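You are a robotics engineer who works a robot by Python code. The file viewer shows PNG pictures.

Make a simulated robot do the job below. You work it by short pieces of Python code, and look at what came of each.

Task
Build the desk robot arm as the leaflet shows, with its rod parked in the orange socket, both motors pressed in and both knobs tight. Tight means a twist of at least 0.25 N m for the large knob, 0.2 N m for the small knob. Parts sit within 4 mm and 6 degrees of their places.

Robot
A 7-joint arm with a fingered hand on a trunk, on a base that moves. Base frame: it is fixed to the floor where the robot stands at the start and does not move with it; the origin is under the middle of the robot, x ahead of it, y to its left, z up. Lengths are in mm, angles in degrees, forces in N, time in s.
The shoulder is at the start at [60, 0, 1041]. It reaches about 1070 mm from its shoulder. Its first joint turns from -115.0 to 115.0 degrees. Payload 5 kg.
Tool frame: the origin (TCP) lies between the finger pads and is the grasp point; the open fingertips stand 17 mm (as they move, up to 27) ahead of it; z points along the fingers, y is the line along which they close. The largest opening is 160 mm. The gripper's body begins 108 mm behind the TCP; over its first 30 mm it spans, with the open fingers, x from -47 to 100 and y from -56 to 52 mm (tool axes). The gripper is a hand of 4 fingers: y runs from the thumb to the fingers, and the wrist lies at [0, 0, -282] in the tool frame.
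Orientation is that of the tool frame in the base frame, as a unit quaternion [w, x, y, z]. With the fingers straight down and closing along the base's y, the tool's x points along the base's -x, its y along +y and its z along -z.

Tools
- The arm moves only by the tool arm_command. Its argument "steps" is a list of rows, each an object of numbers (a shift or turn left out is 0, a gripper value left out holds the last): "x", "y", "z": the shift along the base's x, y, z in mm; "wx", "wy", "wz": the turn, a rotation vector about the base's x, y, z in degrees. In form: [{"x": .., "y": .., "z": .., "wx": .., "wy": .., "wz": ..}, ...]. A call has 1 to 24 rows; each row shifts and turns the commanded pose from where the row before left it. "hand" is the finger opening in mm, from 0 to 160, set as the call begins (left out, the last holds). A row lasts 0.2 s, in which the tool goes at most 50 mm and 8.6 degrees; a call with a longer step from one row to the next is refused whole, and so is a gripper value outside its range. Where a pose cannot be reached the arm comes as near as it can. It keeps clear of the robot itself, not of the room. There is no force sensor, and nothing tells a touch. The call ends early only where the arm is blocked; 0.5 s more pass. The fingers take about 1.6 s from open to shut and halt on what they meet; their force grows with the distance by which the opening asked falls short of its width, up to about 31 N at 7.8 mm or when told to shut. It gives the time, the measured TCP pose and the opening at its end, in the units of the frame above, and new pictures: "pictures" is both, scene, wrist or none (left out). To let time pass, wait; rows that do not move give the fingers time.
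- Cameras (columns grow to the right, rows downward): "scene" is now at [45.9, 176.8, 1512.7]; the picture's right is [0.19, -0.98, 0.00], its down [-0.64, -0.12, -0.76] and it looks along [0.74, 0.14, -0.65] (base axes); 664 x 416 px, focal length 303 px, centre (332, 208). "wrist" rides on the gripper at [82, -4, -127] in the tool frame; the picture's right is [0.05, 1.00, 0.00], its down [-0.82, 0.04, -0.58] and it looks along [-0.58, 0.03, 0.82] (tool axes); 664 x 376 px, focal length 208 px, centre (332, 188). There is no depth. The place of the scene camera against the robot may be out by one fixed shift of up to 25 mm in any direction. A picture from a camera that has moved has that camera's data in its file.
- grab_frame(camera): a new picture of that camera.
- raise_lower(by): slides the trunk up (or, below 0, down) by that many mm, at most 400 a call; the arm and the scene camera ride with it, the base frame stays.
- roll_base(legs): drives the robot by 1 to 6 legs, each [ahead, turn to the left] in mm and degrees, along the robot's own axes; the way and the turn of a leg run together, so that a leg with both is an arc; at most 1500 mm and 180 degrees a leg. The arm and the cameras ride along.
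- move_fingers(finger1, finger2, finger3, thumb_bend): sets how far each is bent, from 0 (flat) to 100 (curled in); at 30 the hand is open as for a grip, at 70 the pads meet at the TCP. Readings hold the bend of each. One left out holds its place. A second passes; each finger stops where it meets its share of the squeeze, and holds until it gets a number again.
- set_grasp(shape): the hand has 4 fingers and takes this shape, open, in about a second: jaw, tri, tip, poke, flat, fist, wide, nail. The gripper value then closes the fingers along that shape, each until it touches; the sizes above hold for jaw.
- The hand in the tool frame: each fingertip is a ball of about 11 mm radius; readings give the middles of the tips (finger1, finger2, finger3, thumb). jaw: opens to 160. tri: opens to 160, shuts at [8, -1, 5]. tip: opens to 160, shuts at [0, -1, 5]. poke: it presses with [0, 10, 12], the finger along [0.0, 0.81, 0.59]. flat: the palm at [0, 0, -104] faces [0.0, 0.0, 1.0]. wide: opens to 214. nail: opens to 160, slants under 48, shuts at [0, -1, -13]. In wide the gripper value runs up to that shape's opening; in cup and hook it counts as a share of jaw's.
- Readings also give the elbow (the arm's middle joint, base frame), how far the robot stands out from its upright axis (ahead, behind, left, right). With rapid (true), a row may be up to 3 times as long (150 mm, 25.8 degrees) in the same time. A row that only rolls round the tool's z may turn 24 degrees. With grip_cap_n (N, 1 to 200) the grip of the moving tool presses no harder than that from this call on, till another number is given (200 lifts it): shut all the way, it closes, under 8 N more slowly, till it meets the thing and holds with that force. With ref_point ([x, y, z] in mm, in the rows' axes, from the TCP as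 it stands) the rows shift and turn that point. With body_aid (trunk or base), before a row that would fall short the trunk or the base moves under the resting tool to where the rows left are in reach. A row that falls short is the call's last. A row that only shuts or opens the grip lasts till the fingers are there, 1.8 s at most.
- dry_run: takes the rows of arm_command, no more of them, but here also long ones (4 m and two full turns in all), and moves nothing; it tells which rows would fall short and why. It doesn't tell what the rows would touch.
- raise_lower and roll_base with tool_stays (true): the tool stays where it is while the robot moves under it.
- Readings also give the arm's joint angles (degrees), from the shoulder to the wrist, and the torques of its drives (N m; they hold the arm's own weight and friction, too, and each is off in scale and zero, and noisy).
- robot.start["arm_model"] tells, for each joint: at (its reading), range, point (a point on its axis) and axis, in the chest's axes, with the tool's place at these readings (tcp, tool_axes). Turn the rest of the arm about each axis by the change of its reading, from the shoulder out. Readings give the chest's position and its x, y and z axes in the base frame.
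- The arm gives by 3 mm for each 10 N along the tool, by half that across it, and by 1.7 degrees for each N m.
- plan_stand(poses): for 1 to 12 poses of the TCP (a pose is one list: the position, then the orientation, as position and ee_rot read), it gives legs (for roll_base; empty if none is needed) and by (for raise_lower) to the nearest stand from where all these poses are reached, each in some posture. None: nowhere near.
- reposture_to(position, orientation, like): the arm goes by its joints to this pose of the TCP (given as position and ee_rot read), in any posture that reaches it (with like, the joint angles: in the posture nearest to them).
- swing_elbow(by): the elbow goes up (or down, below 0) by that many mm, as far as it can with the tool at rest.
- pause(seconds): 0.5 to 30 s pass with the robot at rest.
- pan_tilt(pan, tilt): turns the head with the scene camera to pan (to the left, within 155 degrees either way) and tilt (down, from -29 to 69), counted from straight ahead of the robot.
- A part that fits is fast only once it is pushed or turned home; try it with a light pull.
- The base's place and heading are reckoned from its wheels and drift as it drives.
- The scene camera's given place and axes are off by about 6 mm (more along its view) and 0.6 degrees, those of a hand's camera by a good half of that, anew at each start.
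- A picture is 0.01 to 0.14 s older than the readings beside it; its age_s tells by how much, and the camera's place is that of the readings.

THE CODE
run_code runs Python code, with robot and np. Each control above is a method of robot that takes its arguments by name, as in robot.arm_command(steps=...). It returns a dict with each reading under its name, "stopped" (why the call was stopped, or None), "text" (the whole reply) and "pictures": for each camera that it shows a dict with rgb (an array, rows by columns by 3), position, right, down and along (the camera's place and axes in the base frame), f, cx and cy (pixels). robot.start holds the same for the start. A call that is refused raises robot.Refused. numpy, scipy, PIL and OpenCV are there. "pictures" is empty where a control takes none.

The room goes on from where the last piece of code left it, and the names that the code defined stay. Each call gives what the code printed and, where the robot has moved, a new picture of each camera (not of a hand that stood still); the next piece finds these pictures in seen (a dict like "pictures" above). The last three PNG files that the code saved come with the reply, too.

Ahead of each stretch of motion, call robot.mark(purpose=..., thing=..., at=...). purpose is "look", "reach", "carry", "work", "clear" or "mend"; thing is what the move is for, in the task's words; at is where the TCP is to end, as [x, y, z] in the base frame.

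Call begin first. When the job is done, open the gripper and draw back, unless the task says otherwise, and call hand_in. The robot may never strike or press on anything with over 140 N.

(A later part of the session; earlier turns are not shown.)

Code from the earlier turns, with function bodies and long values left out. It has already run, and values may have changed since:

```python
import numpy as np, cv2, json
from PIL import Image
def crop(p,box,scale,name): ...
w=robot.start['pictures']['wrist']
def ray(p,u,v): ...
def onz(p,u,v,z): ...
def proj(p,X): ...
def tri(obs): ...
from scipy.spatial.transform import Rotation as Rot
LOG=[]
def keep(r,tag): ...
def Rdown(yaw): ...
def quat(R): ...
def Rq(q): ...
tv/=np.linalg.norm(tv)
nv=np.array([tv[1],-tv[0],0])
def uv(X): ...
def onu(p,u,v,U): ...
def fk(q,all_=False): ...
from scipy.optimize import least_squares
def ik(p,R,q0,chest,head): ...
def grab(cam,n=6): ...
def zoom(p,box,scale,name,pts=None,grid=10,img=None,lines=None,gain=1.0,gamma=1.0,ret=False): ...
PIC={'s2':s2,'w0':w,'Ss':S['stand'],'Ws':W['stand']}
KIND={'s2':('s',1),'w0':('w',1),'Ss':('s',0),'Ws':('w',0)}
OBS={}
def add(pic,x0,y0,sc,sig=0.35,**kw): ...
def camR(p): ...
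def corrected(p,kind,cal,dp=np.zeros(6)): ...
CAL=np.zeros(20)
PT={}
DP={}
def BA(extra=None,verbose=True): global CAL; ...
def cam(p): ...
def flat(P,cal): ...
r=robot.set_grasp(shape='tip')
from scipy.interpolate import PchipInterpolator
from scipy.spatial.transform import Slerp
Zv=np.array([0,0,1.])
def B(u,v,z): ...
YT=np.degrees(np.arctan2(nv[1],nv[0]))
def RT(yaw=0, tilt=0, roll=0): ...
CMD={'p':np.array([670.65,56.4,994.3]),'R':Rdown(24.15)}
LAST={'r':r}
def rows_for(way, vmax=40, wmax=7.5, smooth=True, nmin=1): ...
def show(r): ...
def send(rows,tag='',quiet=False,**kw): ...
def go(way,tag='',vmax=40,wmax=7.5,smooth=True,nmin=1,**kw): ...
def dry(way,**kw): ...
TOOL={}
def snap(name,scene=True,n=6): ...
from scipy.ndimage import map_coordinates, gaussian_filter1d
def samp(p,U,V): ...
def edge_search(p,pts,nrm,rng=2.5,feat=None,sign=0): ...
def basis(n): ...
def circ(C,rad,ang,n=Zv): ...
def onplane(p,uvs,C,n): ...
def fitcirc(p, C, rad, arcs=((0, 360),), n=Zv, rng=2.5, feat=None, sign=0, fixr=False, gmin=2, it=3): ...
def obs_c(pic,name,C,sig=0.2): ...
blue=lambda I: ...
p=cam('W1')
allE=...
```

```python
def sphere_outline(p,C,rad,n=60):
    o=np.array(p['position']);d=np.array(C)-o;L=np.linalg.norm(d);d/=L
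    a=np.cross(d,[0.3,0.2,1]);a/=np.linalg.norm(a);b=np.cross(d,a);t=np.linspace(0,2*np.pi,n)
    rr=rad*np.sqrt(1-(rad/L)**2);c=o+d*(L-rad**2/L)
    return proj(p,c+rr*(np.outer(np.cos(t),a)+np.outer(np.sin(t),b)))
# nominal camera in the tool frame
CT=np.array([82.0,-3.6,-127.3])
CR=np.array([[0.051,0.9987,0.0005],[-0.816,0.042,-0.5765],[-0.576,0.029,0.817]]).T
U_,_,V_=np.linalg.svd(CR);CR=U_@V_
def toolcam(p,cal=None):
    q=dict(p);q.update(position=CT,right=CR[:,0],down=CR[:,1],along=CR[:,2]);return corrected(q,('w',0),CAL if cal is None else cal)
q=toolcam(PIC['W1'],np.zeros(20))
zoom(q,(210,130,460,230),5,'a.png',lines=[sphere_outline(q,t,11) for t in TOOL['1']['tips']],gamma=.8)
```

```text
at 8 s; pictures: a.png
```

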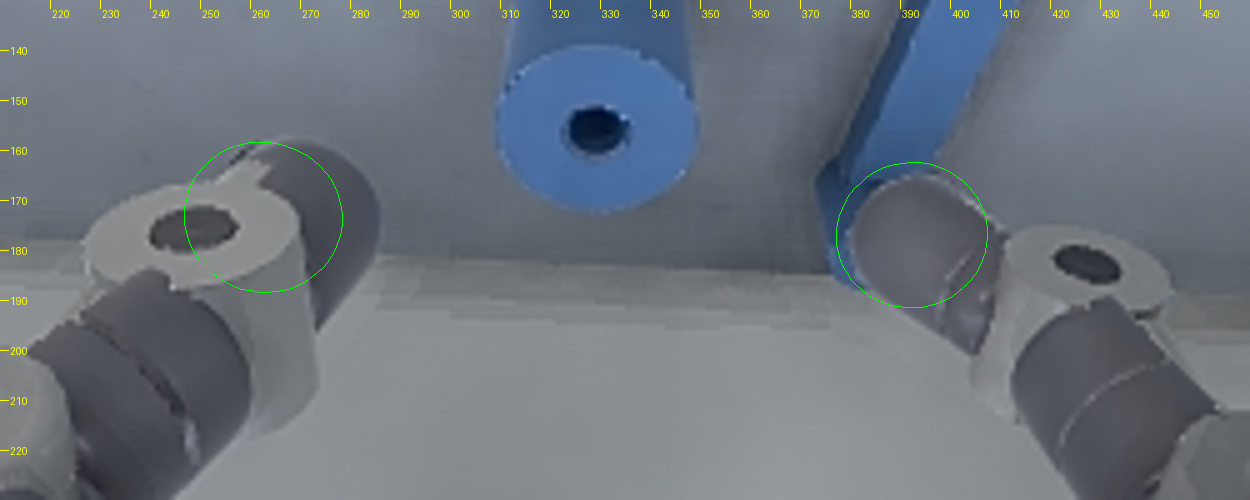

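```python
go([(B(862,-393.5,895),RT(0,10)),(B(865,-393.5,858),RT(0,10))],'at col',vmax=28)
snap('2')
def posecheck(name):
    p=PIC['W'+name];T=TOOL[name];Rc=camR(p)@CR.T;pc=np.array(p['position'])-Rc@CT
    print('cam-derived',uv(pc),'reading',uv(T['p']),'cmd',uv(T['cp']),'| rot vs cmd: cam',np.round(np.degrees((Rot.from_matrix(Rc)*T['cR'].inv()).as_rotvec()),2),'reading',np.round(np.degrees((T['R']*T['cR'].inv()).as_rotvec()),2))
posecheck('1');posecheck('2')
q=toolcam(PIC['W2'],np.zeros(20))
zoom(q,(230,90,450,240),6,'a.png',lines=[sphere_outline(q,t,11) for t in TOOL['2']['tips']],gamma=.8)
```

```text
t 9.8 uvz [ 864.7 -393.8  858. ] err [-0.3 -0.3  0. ] rot err [-0.09  0.24 -0.23] open 74.7 stopped None
  q [29.8, 52.5, 4.1, 59.6, -17.8, 69.9, -137.6] tau [0.45, -33.12, 0.29, -10.74, 0.31, -0.23, 0.16] chest z 1040.2
  tips [[30.3, 121.3, -12.8], [0.0, 48.7, 7.3], [-30.0, 121.8, -11.7], [-0.2, -50.3, 4.1]] [3.0, 51.0, 3.0, 51.0]
cam-derived [ 833.4 -389.7  939.8] reading [ 834.3 -390.1  938. ] cmd [ 835. -389.  940.] | rot vs cmd: cam [-0.04  0.38 -0.25] reading [ 0.03  0.26 -0.22]
cam-derived [ 865.4 -393.6  857.4] reading [ 864.7 -393.8  858. ] cmd [ 865.  -393.5  858. ] | rot vs cmd: cam [ 0.02  0.29 -0.2 ] reading [-0.09  0.24 -0.23]
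at 10 s; pictures: scene, wrist, a.png
```

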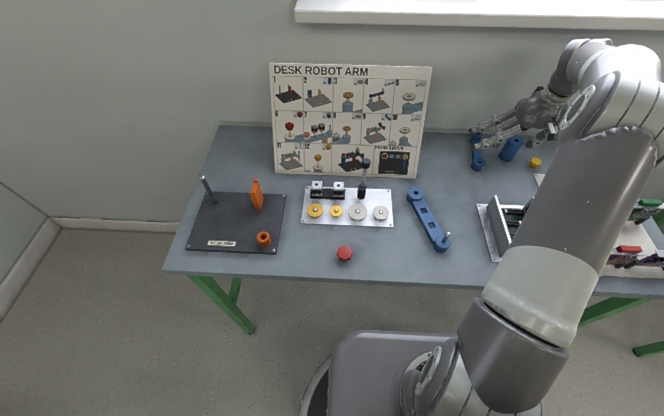

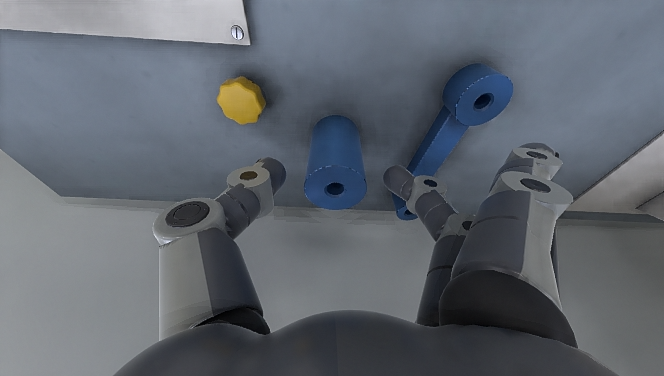

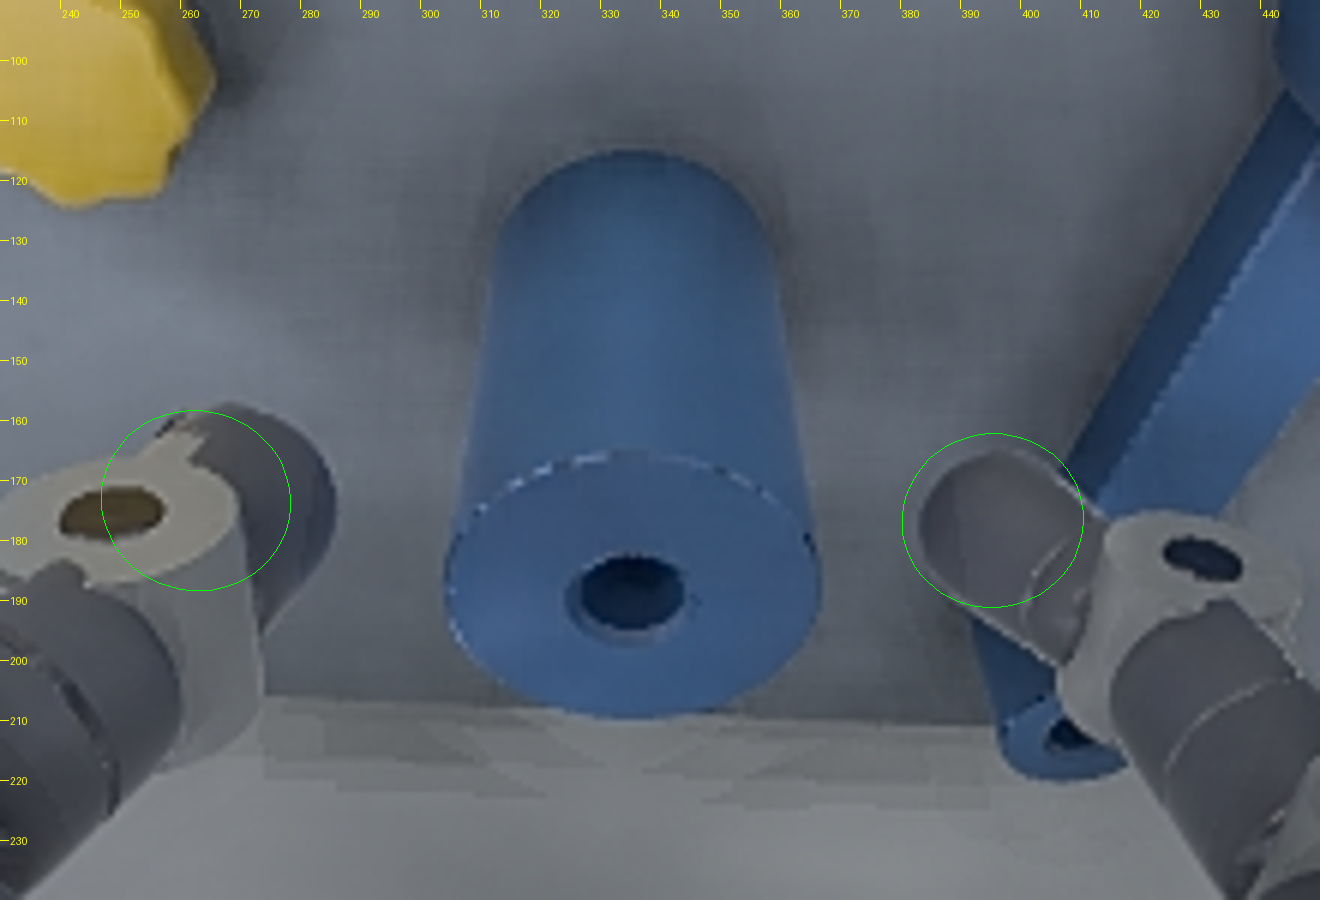

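```python
ROFF=Rot.from_rotvec(np.radians([0,0.15,-0.15]))
def fuse(name,wc=0.5):
    # replace the wrist picture's pose by a blend of its own, the TCP reading and the commanded pose
    p=PIC['W'+name];T=TOOL[name]
    if 'raw' not in T: T['raw']={k:p[k] for k in ('position','right','down','along')}
    Rc=Rot.from_matrix(camR(T['raw'])@CR.T);pc=np.array(T['raw']['position'])-Rc.apply(CT)
    R=Rot.concatenate([Rc,T['R']]).mean()
    P=wc*T['cp']+(1-wc)/2*(pc+T['p'])
    T['fp']=P;T['fR']=R;M=R.as_matrix()@CR
    p.update(position=P+R.apply(CT),right=M[:,0],down=M[:,1],along=M[:,2])
fuse('1');fuse('2')
p=cam('W2');allE=[]
for nm,(u,v),z,rad in (('col',(335.3,189),868,22),('fn',(484,100.5),824,17.7),('yk',(239.5,102.5),820,15)):
    C,rd,rms,E=fitcirc(p,onz(p,u,v,z),rad);print(nm,uv(C),round(rd,2),round(rms,2),proj(p,C));obs_c('W2',nm,C,.2 if nm!='yk' else .5);allE+=list(E)
zoom(p,(200,10,530,230),4,'a.png',pts=allE)
C,rd,rms,E=fitcirc(p,onz(p,335.3,189,868),22)
for zz in (796,798,800,802):
    Cb,rb,rms,E=fitcirc(p,np.r_[C[:2],zz],rd,arcs=((100,260),),fixr=True,rng=4);print(zz,uv(Cb),rms)
```

```text
col [ 865.2 -391.5  868. ] 21.94 0.36 [[335.28486429 189.99235619]]
fn [ 817.4 -291.7  824. ] 17.83 0.36 [[482.975996 102.299545]]
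yk [ 830.  -463.7  820. ] 14.8 0.93 [[239.10324362 105.20363749]]
796 [ 867.2 -391.2  796. ] 0.1848264805443551
798 [ 866.3 -391.3  798. ] 0.18091403783140617
800 [ 865.4 -391.3  800. ] 0.1715218505463834
802 [ 864.5 -391.4  802. ] 0.2094056004457375
at 10 s; pictures: a.png
```

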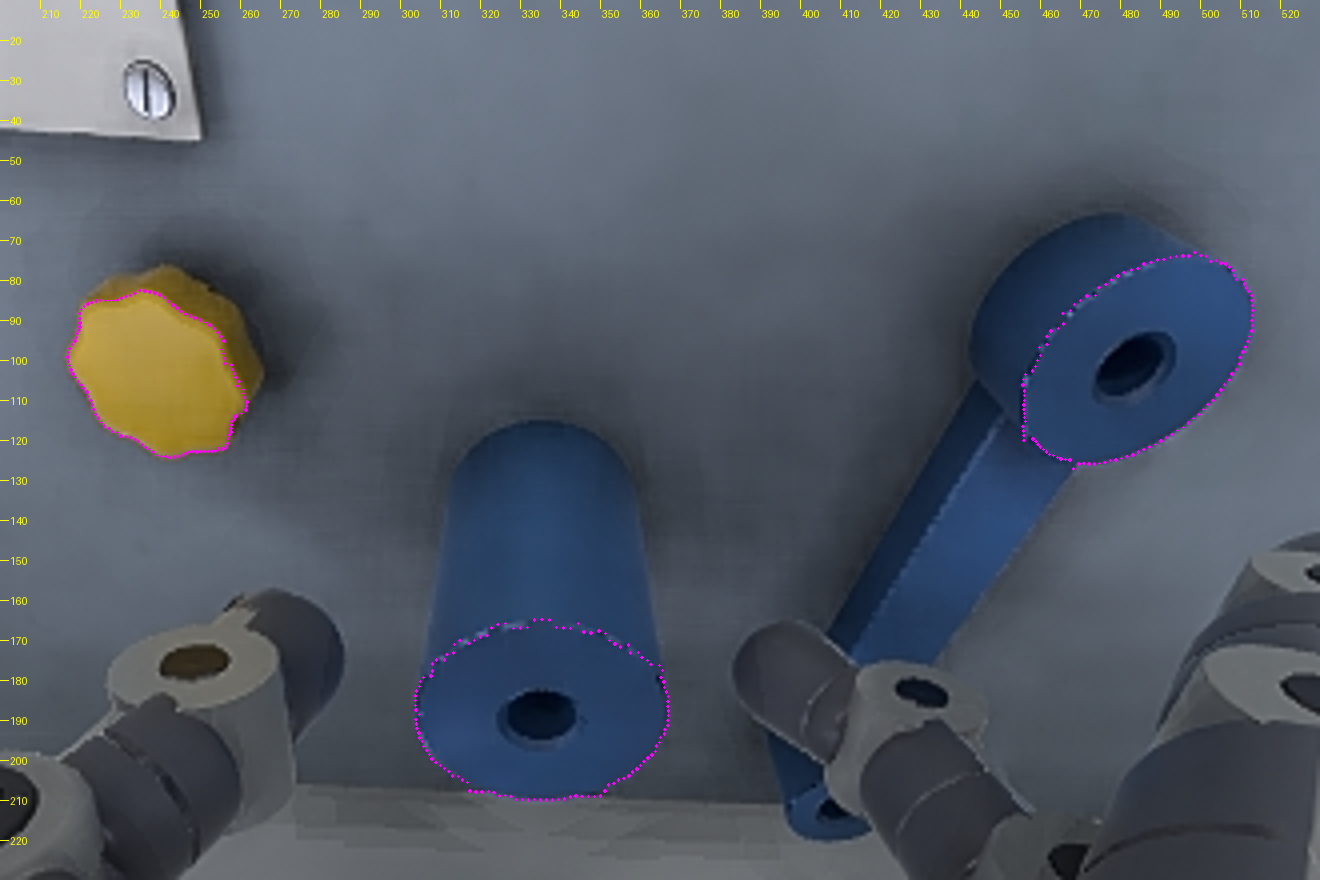

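```python
add('W2',200,10,4,sig=.3,dS=(149,90),dC=(202,140))
add('W2',230,90,6,sig=.5,ff=(1072,735))
r=send([dict(x=0)],'grip col',hand=0)
snap('3',scene=False)
robot.mark(purpose='carry',thing='blue column',at=list(B(638,459,870)))
r=go([(B(858,-392,900),None),(B(740,-330,1000),None)],'lift col')
snap('4')
```

```text
t 12.5 uvz [ 865.3 -393.8  856.4] err [ 0.3 -0.3 -1.6] rot err [ 0.03  0.26 -0.22] open 36.9 stopped None
  q [29.9, 52.5, 4.1, 59.5, -17.8, 69.8, -137.6] tau [0.1, -33.68, 0.3, -11.43, 0.24, -0.26, 0.12] chest z 1040.2
  tips [[29.5, 100.0, 2.6], [-0.2, 26.9, 6.4], [-30.7, 107.6, -2.3], [-0.4, -30.3, 2.7]] [23.0, 62.0, 15.0, 60.0]
t 14.4 uvz [ 741.4 -329.4 1001.2] err [1.4 0.6 1.2] rot err [ 0.02 -0.2  -0.35] open 36.9 stopped None
  q [32.0, 22.9, 5.4, 88.3, -16.6, 70.4, -137.9] tau [-0.64, -24.09, -0.38, -11.37, 0.18, -0.25, 0.07] chest z 1040.2
  tips [[29.7, 94.9, 4.4], [-0.2, 26.9, 6.4], [-30.7, 107.6, -2.3], [-0.4, -30.3, 2.7]] [27.0, 62.0, 15.0, 60.0]
at 14 s; pictures: scene, wrist
```

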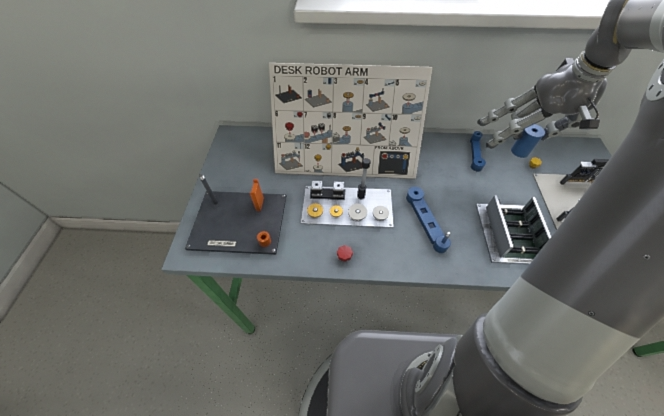

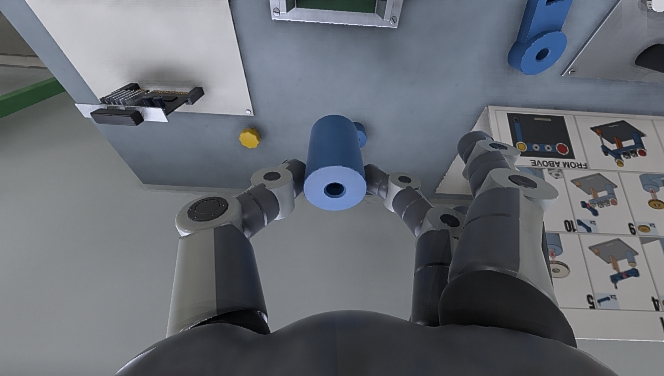

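```python
fuse('3');fuse('4');posecheck('3');posecheck('4')
q=toolcam(PIC['W4'],np.zeros(20))
zoom(q,(250,100,430,230),7,'a.png',lines=[sphere_outline(q,t,11) for t in TOOL['4']['tips']],gamma=.8)
def rectify(p,O,ex,ey,w_,h_,sc,name=None):
    xs,ys=np.meshgrid(np.arange(0,w_,1/sc),np.arange(0,h_,1/sc))
    X=np.array(O)+xs[...,None]*ex+ys[...,None]*ey
    P=proj(p,X.reshape(-1,3)).reshape(xs.shape+(2,)).astype(np.float32)-.5
    im=cv2.remap(p['rgb'].astype(np.float32),P[...,0],P[...,1],cv2.INTER_CUBIC)
    if name: Image.fromarray(np.clip(im,0,255).astype(np.uint8)).save(name)
    return im
LB=B(760,-100,803);LT=B(835,-100,1105);ey=(LB-LT)/np.linalg.norm(LB-LT)
rectify(cam('W4'),LT+tv*420,-tv,ey,430,320,3,'b.png');
```

```text
cam-derived [ 865.4 -394.   857.2] reading [ 865.3 -393.8  856.4] cmd [ 865.  -393.5  858. ] | rot vs cmd: cam [ 0.04  0.26 -0.2 ] reading [ 0.03  0.26 -0.22]
cam-derived [ 740.7 -329.9 1000.8] reading [ 741.4 -329.4 1001.2] cmd [ 740. -330. 1000.] | rot vs cmd: cam [ 0.03 -0.22 -0.27] reading [ 0.02 -0.2  -0.35]
at 14 s; pictures: a.png, b.png
```

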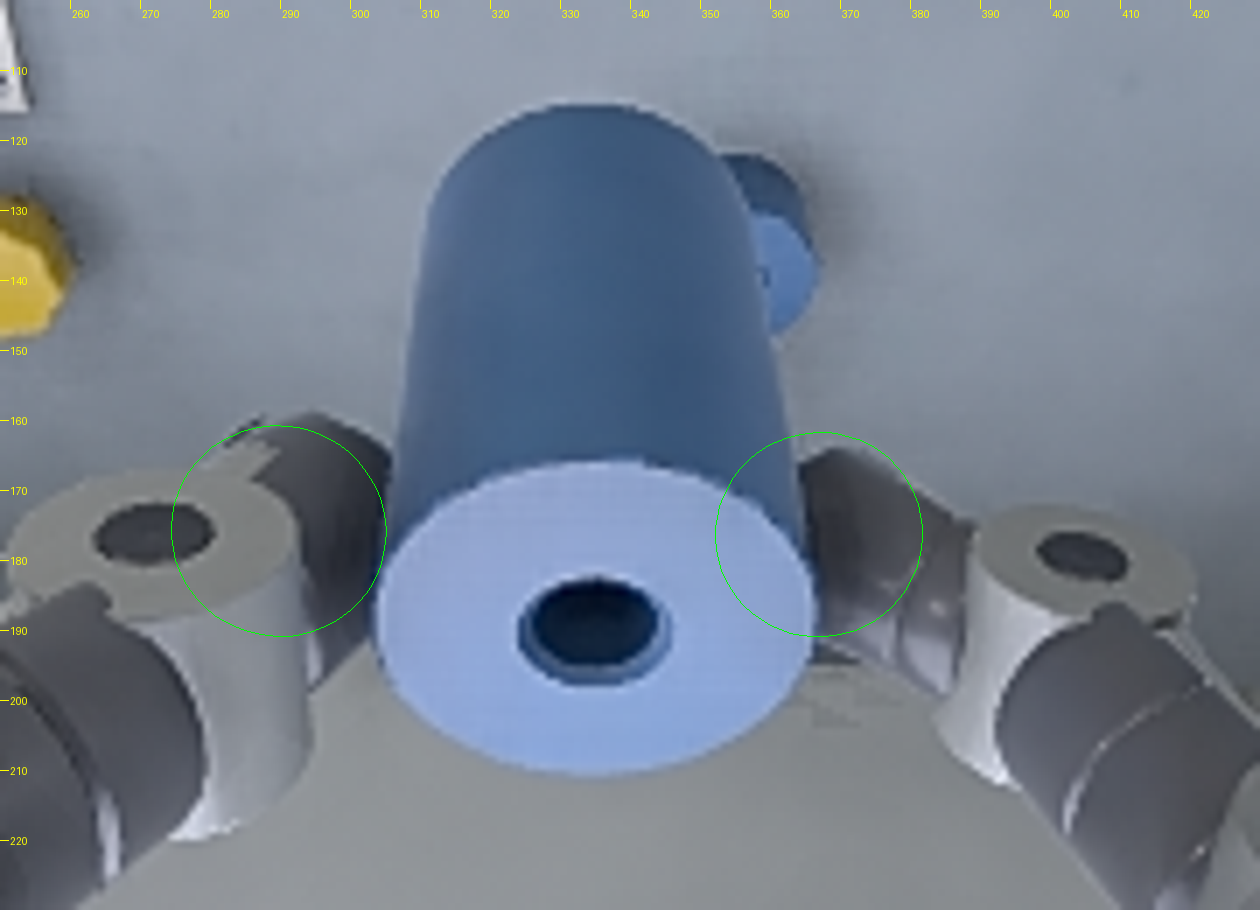

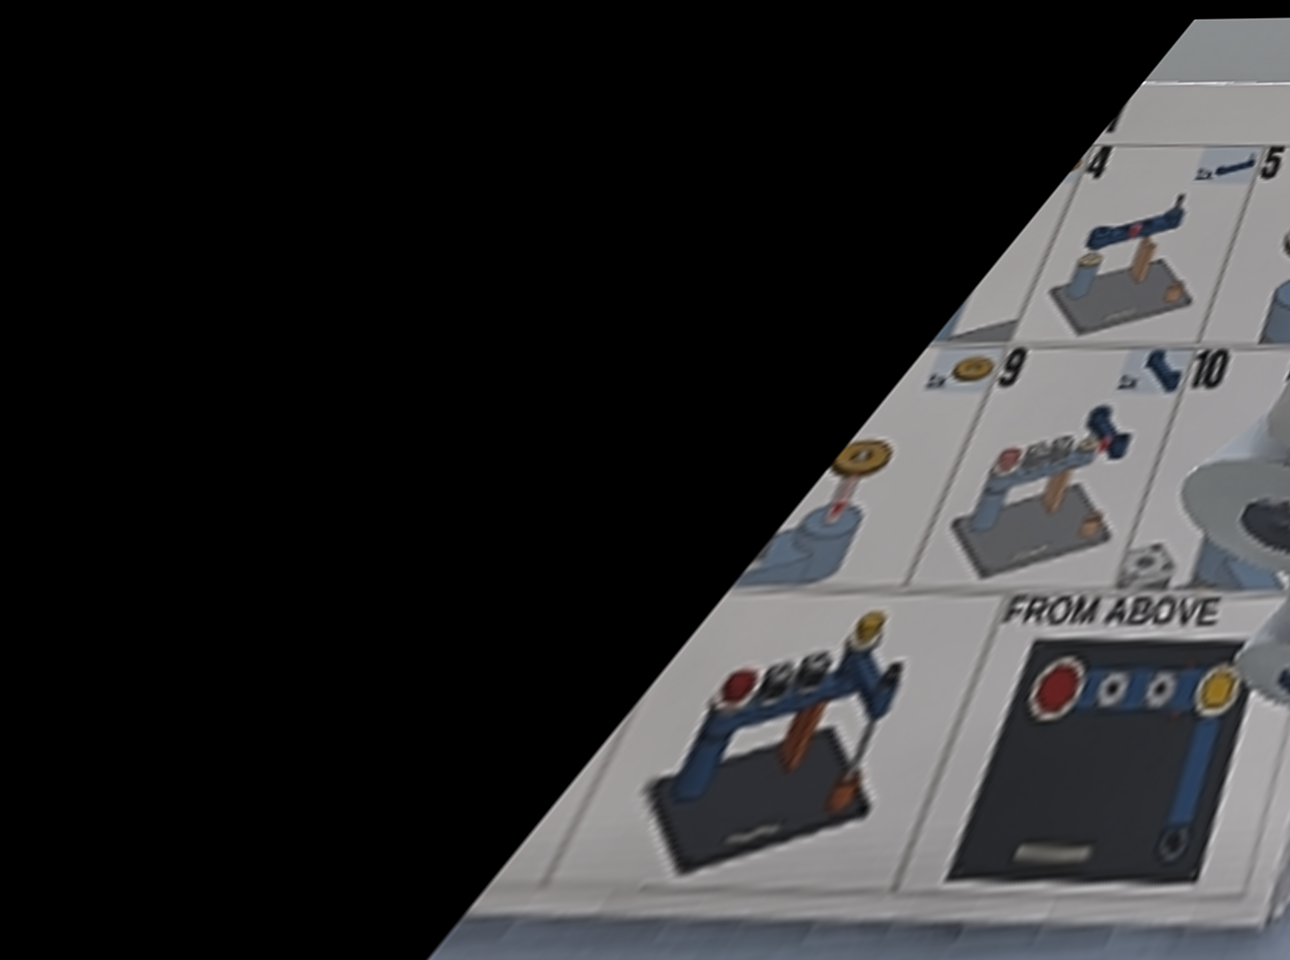

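```python
r=go([(B(630,-130,1020),None),(B(590,290,1010),None)],'carry col')
snap('5');fuse('5');posecheck('5')
p=cam('W5')
zoom(p,(340,0,664,200),4,'a.png',pts=proj(p,list(PT.values())))
zoom(p,(80,0,380,200),4,'b.png',pts=proj(p,list(PT.values())))
```

```text
t 18.4 uvz [ 590.8  291.9 1009.2] err [ 0.8  1.9 -0.8] rot err [-0.25 -0.03 -0.36] open 36.9 stopped None
  q [-10.8, 15.6, 40.7, 101.5, -40.4, 72.5, -51.3] tau [0.26, -18.04, 2.31, -11.0, -0.19, -0.44, 0.09] chest z 1040.2
  tips [[29.7, 94.9, 4.4], [-0.2, 26.9, 6.4], [-30.7, 107.6, -2.3], [-0.4, -30.3, 2.7]] [27.0, 62.0, 15.0, 60.0]
cam-derived [ 590.6  290.7 1009.9] reading [ 590.8  291.9 1009.2] cmd [ 590.  290. 1010.] | rot vs cmd: cam [-0.22 -0.03 -0.35] reading [-0.25 -0.03 -0.36]
at 18 s; pictures: scene, wrist, a.png, b.png
```

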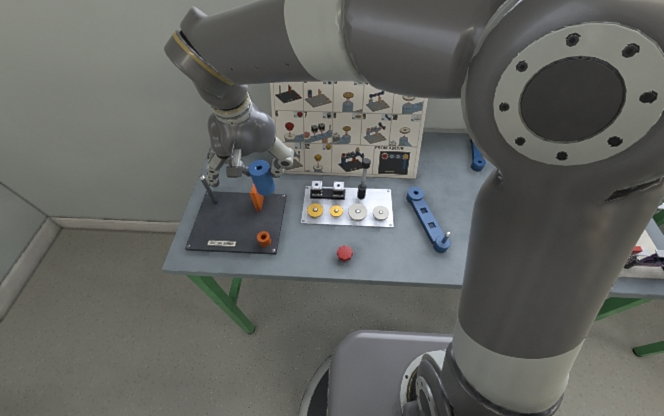

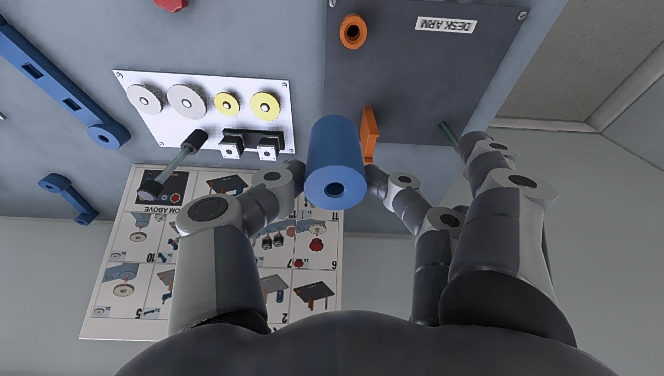

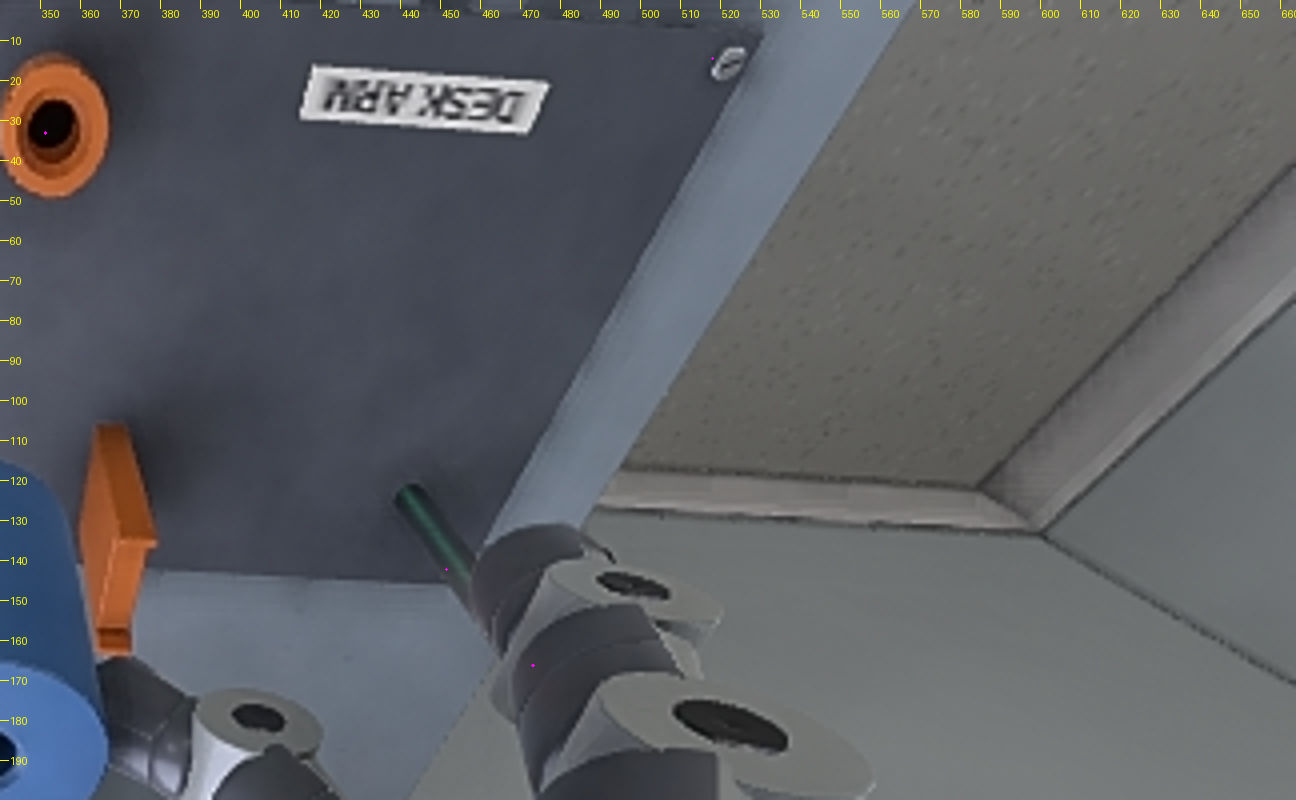

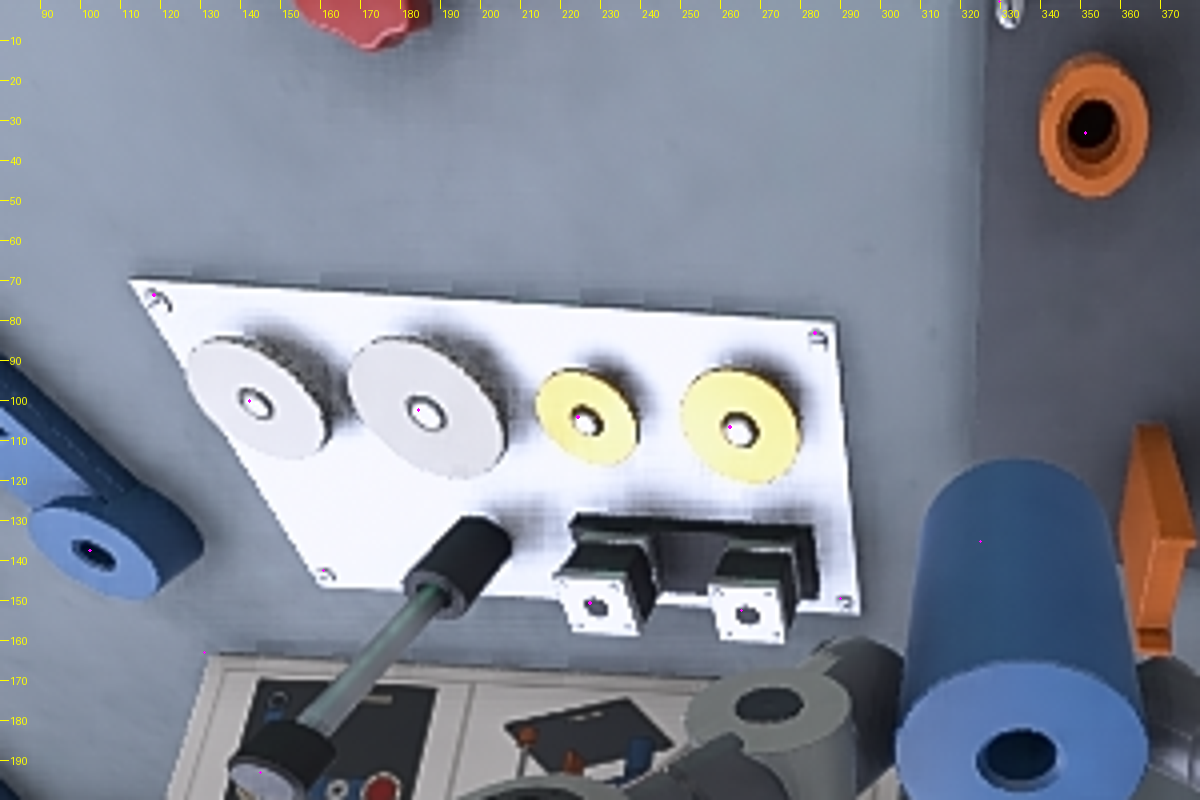

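```python
add('W5',340,0,4,sig=.3,bFL=(729,63))
add('W5',80,0,4,sig=.4,tFR=(158,299),tFL=(818,338),tBR=(326,574),tBL=(845,602),m2=(596,607),m1=(748,615),uh=(94,556),lBR=(209,656),bFR=(1010,8))
p=cam('W5')
C,rd,rms,E=fitcirc(p,onz(p,353.2,31.5,833),15);print('sock',uv(C),rd,rms);obs_c('W5','sock',C)
for pic in ('W5','Ws','Ss','s2'):
    p=cam(pic)
    for nm,rad in (('y1',21),('y2',16),('w1',25),('w2',20)):
        C0=PT[nm]-Zv*2
        if pic=='W5': C0=onz(p,*dict(y1=(265.2,106.2),y2=(226.8,104.3),w1=(186.8,102),w2=(144.5,100))[nm],818)
        C,rd,rms,E=fitcirc(p,C0,rad,rng=2);print(pic,nm,uv(C),round(rd,1),round(rms,2))
p=cam('W4')
zoom(p,(230,0,664,170),3,'a.png',pts=proj(p,list(PT.values())))
zoom(cam('S5'),(190,90,310,220),9,'b.png',pts=proj(cam('Ss'),list(PT.values())))
```

```text
sock [529.9 308.8 833. ] 15.106201165616856 0.1982992447481751
W5 y1 [627.6 188.8 818. ] 21.9 0.38
W5 y2 [627.  132.3 818. ] 17.8 0.38
W5 w1 [627.4  73.4 818. ] 26.0 0.19
W5 w2 [626.8  11.4 818. ] 21.9 0.21
Ws y1 [625.8 184.1 817.8] 21.9 0.36
Ws y2 [626.  129.  816.7] 18.0 0.34
Ws w1 [625.8  72.9 817.6] 25.8 0.19
Ws w2 [625.6  11.1 817.3] 21.9 0.2
Ss y1 [625.2 185.  817.8] 21.8 0.36
Ss y2 [625.7 129.9 816.7] 17.1 0.18
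Ss w1 [625.3  72.  817.6] 26.4 0.38
Ss w2 [625.   10.7 817.3] 21.6 0.19
s2 y1 [625.2 185.8 817.8] 21.6 0.19
s2 y2 [625.7 130.5 816.7] 17.6 0.19
s2 w1 [625.8  72.3 817.6] 25.9 0.28
s2 w2 [625.2  10.4 817.3] 21.9 0.19
at 18 s; pictures: a.png, b.png
```

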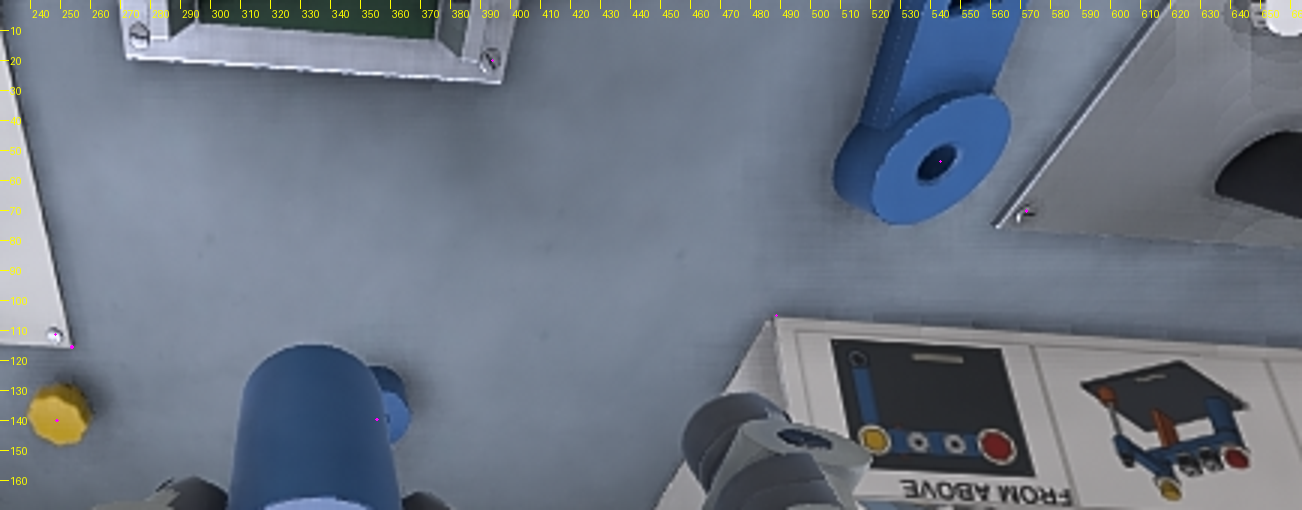

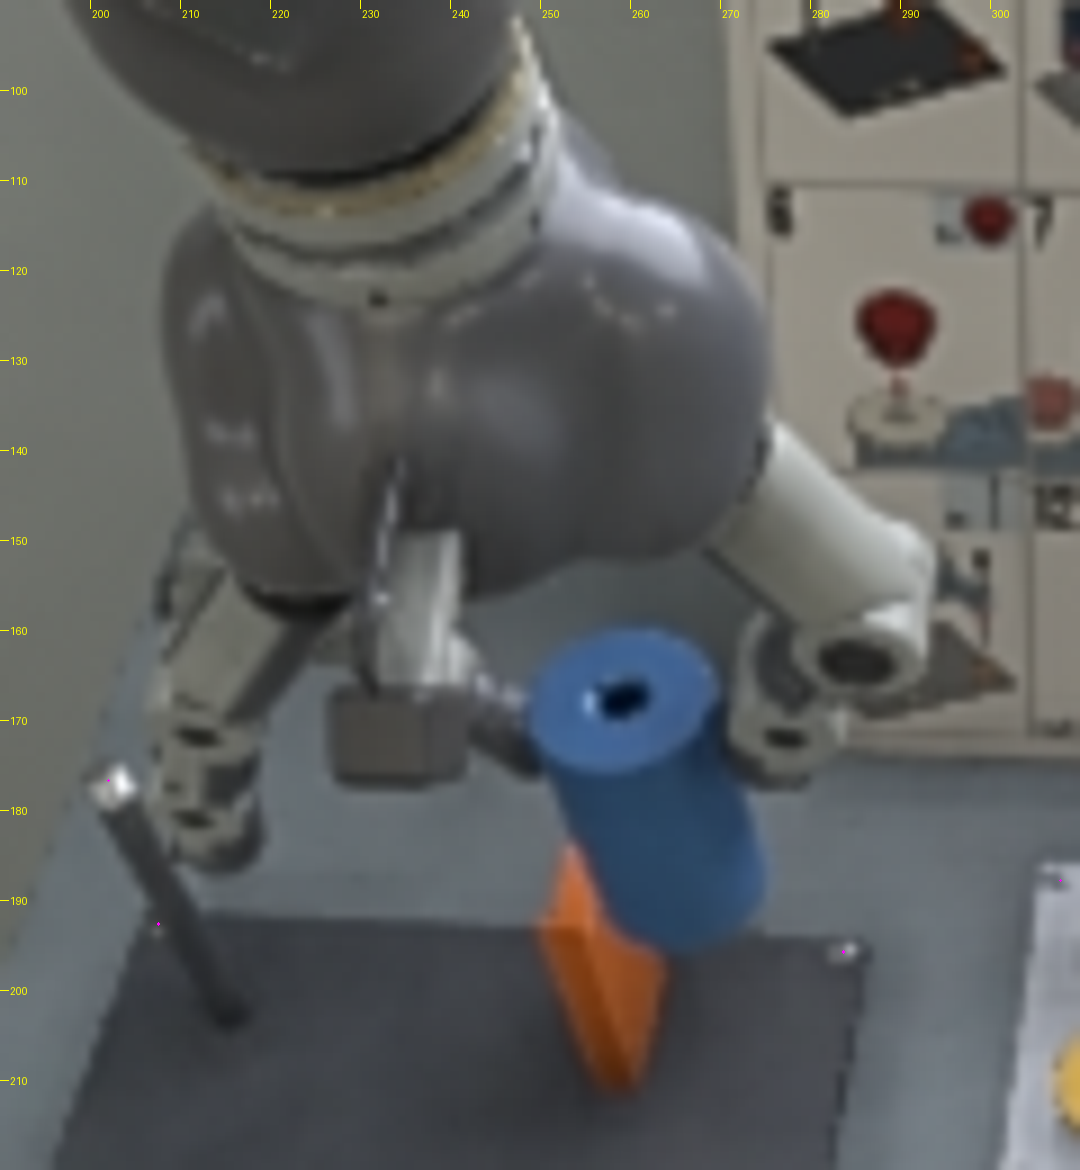

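```python
RAD=dict(y1=22,y2=18,w1=26,w2=22)
for pic in ('W5','Ws','Ss','s2'):
    p=cam(pic)
    for nm,rad in RAD.items():
        C0=PT[nm]-Zv*2
        if pic=='W5': C0=onz(p,*dict(y1=(265.2,106.2),y2=(226.8,104.3),w1=(186.8,102),w2=(144.5,100))[nm],818)
        C,rd,rms,E=fitcirc(p,C0,rad,rng=2);obs_c(pic,nm+'c',C,.25)
add('W4',230,0,3,sig=.4,cBL=(490,60),dS=(54,336),dC=(73,348),yk=(58,419),lBR=(778,318),tBR=(1025,213))
p=cam('W4');C,rd,rms,E=fitcirc(p,onz(p,542.5,54.3,826),22);print(uv(C),rd,rms);obs_c('W4','uh',C,.25)
p=cam('Ws');C,rd,rms,E=fitcirc(p,PT['uh'],22);print(uv(C),rd,rms);obs_c('Ws','uh',C,.25)
BA(flat)
r=go([(B(634,412,1008),None)],'near post',vmax=35)
snap('6');fuse('6');posecheck('6')
p=cam('W6')
zoom(p,(300,40,460,200),8,'a.png',pts=proj(p,list(PT.values())),gamma=.8)
```

```text
[690.1 -88.3 826. ] 21.91248854297777 0.1901476909119675
[689.9 -87.2 825.8] 21.782842561984978 0.1980132650704174
cal [-6.0660e+00  1.0270e+00  7.5710e+00  1.1100e-01 -2.2900e-01  4.4200e-01
 -3.3100e-01 -7.6700e-01 -1.7290e+00 -1.4000e-02 -1.4200e-01 -1.0000e-02
 -2.6220e+00 -1.6220e+00 -2.4000e-02 -2.9460e+00  9.4000e+00  1.0917e+01
  0.0000e+00 -1.0000e-03]
sd [4.55 3.23 5.34 0.17 0.11 0.08 1.97 1.85 2.4  0.12 0.07 0.06 1.21 1.48
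 0.08 4.36 4.94 5.83 0.   0.  ]
Ss 33 rms 0.15 max dS 0.5 [ 0.16  0.02 -0.06 -0.02 -0.04 -0.  ]
W1 5 rms 0.1 max dS 0.2 [-0.48 -0.03 -0.21 -0.01  0.04 -0.01]
W2 6 rms 0.12 max yk 0.2 [ 0.35  0.04  0.03  0.01 -0.02  0.02]
W4 7 rms 0.3 max yk 0.7 [ 0.    0.14  0.03  0.01 -0.    0.01]
W5 15 rms 0.12 max tFL 0.4 [-0.04 -0.03 -0.08 -0.02 -0.01  0.  ]
Ws 22 rms 0.2 max rod 0.5 [-0.03 -0.12  0.25  0.01 -0.   -0.03]
s2 34 rms 0.16 max bBL 0.5 [-0.16  0.06  0.07  0.03  0.03 -0.01]
w0 9 rms 0.4 max pin 1.4 [ 0.15 -0.06 -0.03 -0.01 -0.01 -0.  ]
bBL [409.1 736.6 811.5] [677.3 501.3 811.5] [2.6 2.7 2.3]
bBR [497.5 536.4 811.5] [674.9 282.4 811.5] [2.4 2.4 2.3]
bFL [253.9 665.8 811.6] [506.7 501.  811.6] [2.4 2.3 2.3]
bFR [341.5 467.5 811.5] [504.3 284.2 811.5] [2.3 2.2 2.3]
cBL [717.5  35.6 804.8] [ 667.9 -264.5  804.8] [2.3 2.2 2.4]
col [949.2   1.4 868.5] [ 864.7 -391.6  868.5] [2.3 2.1 2.3]
dC [910.9 -83.1 803. ] [ 794.9 -452.7  803. ] [2.3 2.1 2.5]
dS [907.9 -92.2 803.4] [ 788.3 -459.7  803.4] [2.3 2.1 2.5]
ff [976.4 103.6 831.6] [ 931.7 -309.8  831.6] [2.4 2.2 2.3]
fn [864.   72.9 824.6] [ 816.7 -291.3  824.6] [2.2 2.2 2.2]
lBR [732.3 224.6 806. ] [759.6 -98.7 806. ] [2.3 2.2 2.2]
m1 [548.3 455.8 849.9] [687.8 188.  849.9] [2.4 2.2 2.2]
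m2 [572.6 401.  849.9] [687.2 128.  849.9] [2.4 2.2 2.2]
pin [546.1  97.1 867.8] [ 537.3 -137.7  867.8] [2.3 2.2 2.3]
post [389.  686.2 927.2] [638.2 463.7 927.2] [5.4 7.5 8.1]
red [412.1 303.5 820.9] [500.8 105.7 820.9] [5.5 2.8 9.4]
rod [600.9 339.  946.7] [687.4  59.9 946.7] [2.3 2.3 2.2]
sock [352.8 500.  834.7] [528.1 309.1 834.7] [2.3 2.2 2.8]
sq1 [622.7 168.6 816.8] [ 636.6 -104.3  816.8] [2.3 2.2 2.3]
sq2 [587.4 135.8 816.8] [ 590.9 -119.5  816.8] [2.3 2.2 2.3]
tBL [557.9 492.9 804.2] [711.9 217.7 804.2] [2.5 2.3 2.2]
tBR [652.3 279.1 804.2] [709.3 -16.  804.2] [2.3 2.2 2.2]
tFL [452.4 446.7 804.2] [596.8 219.4 804.2] [2.4 2.2 2.2]
tFR [547.8 233.  804.1] [595.1 -14.6 804.1] [2.3 2.2 2.2]
uh [663.3 206.  826.7] [689.1 -87.  826.7] [2.3 2.2 2.2]
w1 [538.7 325.5 820.5] [625.1  73.3 820.5] [2.4 2.3 2.2]
w1c [538.6 326.  818.8] [625.2  73.9 818.8] [2.3 2.2 2.2]
w2 [563.9 269.4 820.2] [624.8  11.9 820.2] [2.3 2.3 2.3]
w2c [563.8 269.3 818.5] [624.8  11.8 818.5] [2.3 2.2 2.2]
y1 [492.  430.2 820.5] [625.9 188.  820.5] [2.4 2.3 2.3]
y1c [492.1 430.6 817.1] [626.3 188.3 817.1] [2.4 2.2 2.2]
y2 [514.9 378.5 819.4] [625.4 131.4 819.4] [2.4 2.3 2.3]
y2c [515.3 379.1 816.7] [626.  131.8 816.7] [2.3 2.2 2.2]
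yk [946.4 -79.  820.4] [ 828.9 -463.6  820.4] [2.4 2.1 2.6]
t 20.6 uvz [ 634.6  413.  1007.4] err [ 0.6  1.  -0.6] rot err [-0.04  0.02 -0.23] open 36.9 stopped None
  q [-26.3, 34.4, 37.6, 76.4, -55.0, 85.4, -48.3] tau [0.37, -26.57, 4.15, -10.91, -0.26, -0.43, 0.18] chest z 1040.5
  tips [[29.7, 94.9, 4.4], [-0.2, 26.9, 6.4], [-30.7, 107.6, -2.3], [-0.4, -30.3, 2.7]] [27.0, 62.0, 15.0, 60.0]
cam-derived [ 634.7  412.3 1007.4] reading [ 634.6  413.  1007.4] cmd [ 634.  412. 1008.] | rot vs cmd: cam [ 0.   -0.02 -0.22] reading [-0.04  0.02 -0.23]
at 21 s; pictures: scene, wrist, a.png
```

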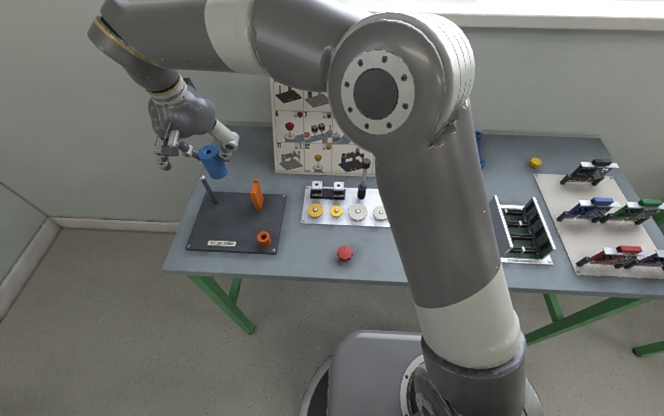

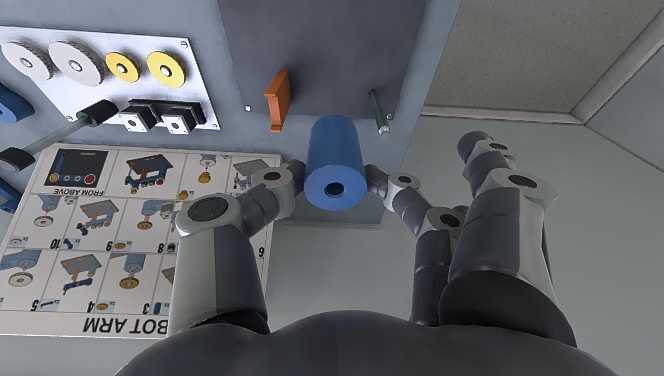

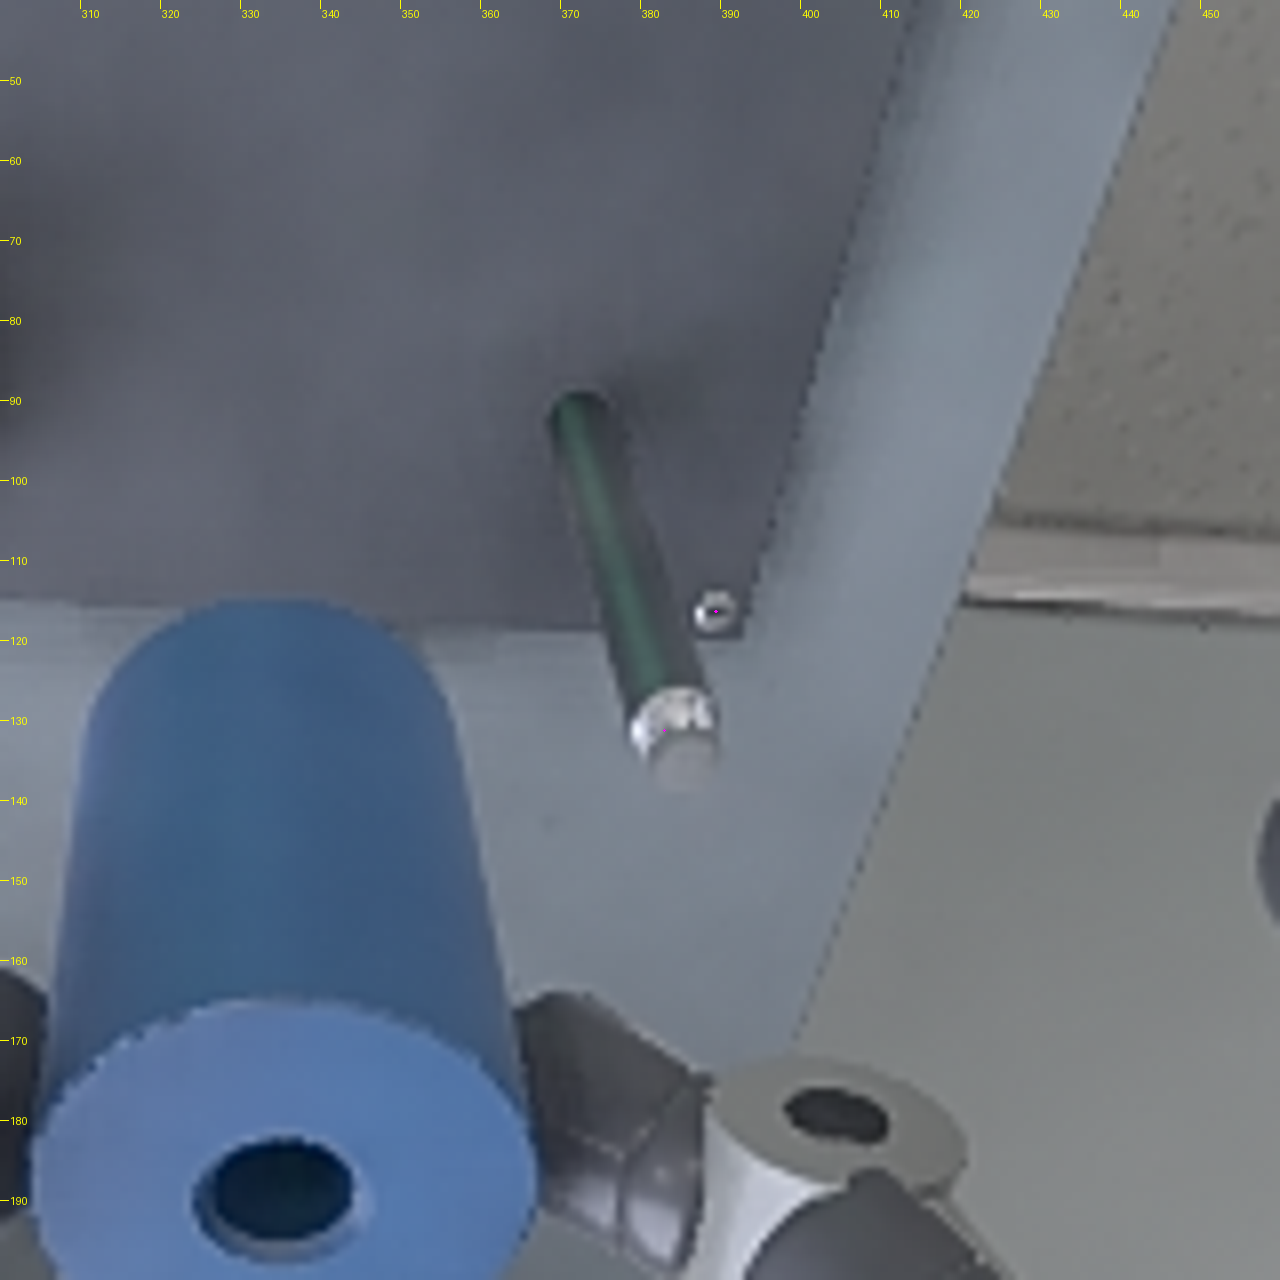

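```python
def sil(p,C,n,rad,hs,side):
    n=np.array(n,float);n/=np.linalg.norm(n);o=np.array(p['position'])
    d=o-np.array(C);d-=n*(d@n);L=np.linalg.norm(d);d/=L;e=np.cross(n,d);c=rad/L
    return np.array(C)+np.outer(hs,n)+rad*(c*d+side*np.sqrt(1-c*c)*e)
def model_fit(parts,x0,rng=2.0,it=3,prior=None,fs=0.3,gmin=1.5):
    # parts: list of (picture, fn(x)->3D polyline, kwargs for edge search)
    x=np.array(x0,float)
    for k in range(it):
        D=[]
        for p,fn,kw in parts:
            P=proj(p,fn(x));T=np.gradient(P,axis=0);T/=np.linalg.norm(T,axis=1)[:,None];N=np.c_[T[:,1],-T[:,0]]
            d,g=edge_search(p,P,N,rng if k==0 else min(rng,1.25),**kw);ok=g>gmin
            D.append((P+N*d[:,None],N,ok))
        def f(y):
            r=[((proj(p,fn(y))-E)*N).sum(1)[ok] for (p,fn,kw),(E,N,ok) in zip(parts,D)]
            if prior: r.append(np.array(prior(y)))
            return np.concatenate(r)
        rr=least_squares(f,x,loss='cauchy',f_scale=fs);x=rr.x
    return x,float(np.median(np.abs(rr.fun))*1.48),[E[ok] for E,N,ok in D]
add('W6',300,40,8,sig=.3,bBL=(714,611))
p=cam('W6')
for nm,rad in RAD.items():
    if nm=='w2': continue
    C,rd,rms,E=fitcirc(p,PT[nm+'c'],rad,rng=2);obs_c('W6',nm+'c',C,.3);print(nm,uv(C),rd,rms)
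def blob(p,u,v,r=4,sign=1):
    g=p['rgb'].mean(2);x0,y0=int(u)-r,int(v)-r;a=g[y0:y0+2*r+1,x0:x0+2*r+1]*sign
    bg=np.median(np.r_[a[0],a[-1],a[:,0],a[:,-1]]);wt=np.clip(a-bg-0.25*(a.max()-bg),0,0.3*(a.max()-bg));yy,xx=np.mgrid[:2*r+1,:2*r+1]
    return x0+.5+(wt*xx).sum()/wt.sum(),y0+.5+(wt*yy).sum()/wt.sum()
u,v=blob(p,*proj(p,PT['bBR'])[0]);OBS[('W6','bBR')]=(u,v,.4);print(u,v,proj(p,PT['bBR']))
for nm in ('m1','m2'):
    u,v=blob(p,*proj(p,PT[nm])[0],r=3,sign=-1);OBS[('W6',nm)]=(u,v,.5);print(u,v,proj(p,PT[nm]))
BA(flat,verbose=False)
parts=[]
for pic,hs in (('W5',np.arange(815,865,1.)),('W6',np.arange(815,920,1.))):
    p=cam(pic)
    for sd in (-1,1): parts.append((p,lambda x,p=p,sd=sd,hs=hs:sil(p,B(x[0],x[1],0),Zv,x[2],hs,sd),{}))
x,rms,E=model_fit(parts,[638.5,465,6],rng=2);print(x,rms)
p=cam('W6');o,d=ray(p,385.3,135.2);t=((B(x[0],x[1],0)-o)[:2]@d[:2])/(d[:2]@d[:2]);print('tip',uv(o+t*d))
print('foot',uv(onz(p,372.4,91.7,810)),uv(onz(cam('W5'),442.6,123.6,810)))
zoom(p,(350,80,410,145),12,'a.png',pts=np.vstack(E[2:]),gamma=.8)
zoom(cam('W5'),(420,110,480,175),12,'b.png',pts=np.vstack(E[:2]),gamma=.8)
POST=x
```

```text
y1 [626.4 189.5 817.1] 21.85987175200654 0.3606647080870504
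y2 [626.3 132.6 816.7] 17.84683176619454 0.37988090451602347
w1 [625.7  75.1 818.8] 25.717232147787136 0.2767178766771597
248.02733538176165 108.607485706457 [[247.026464   108.07225727]]
174.8899223638151 125.73292451872673 [[174.38240727 125.49932467]]
131.7573841037784 122.98394666240802 [[131.04174315 123.16479638]]
[636.08437806 464.13725937   5.10422279] 0.5389084960841224
tip [636.4 463.6 937.7]
foot [642.2 467.9 810. ] [642.6 467.4 810. ]
at 21 s; pictures: a.png, b.png
```

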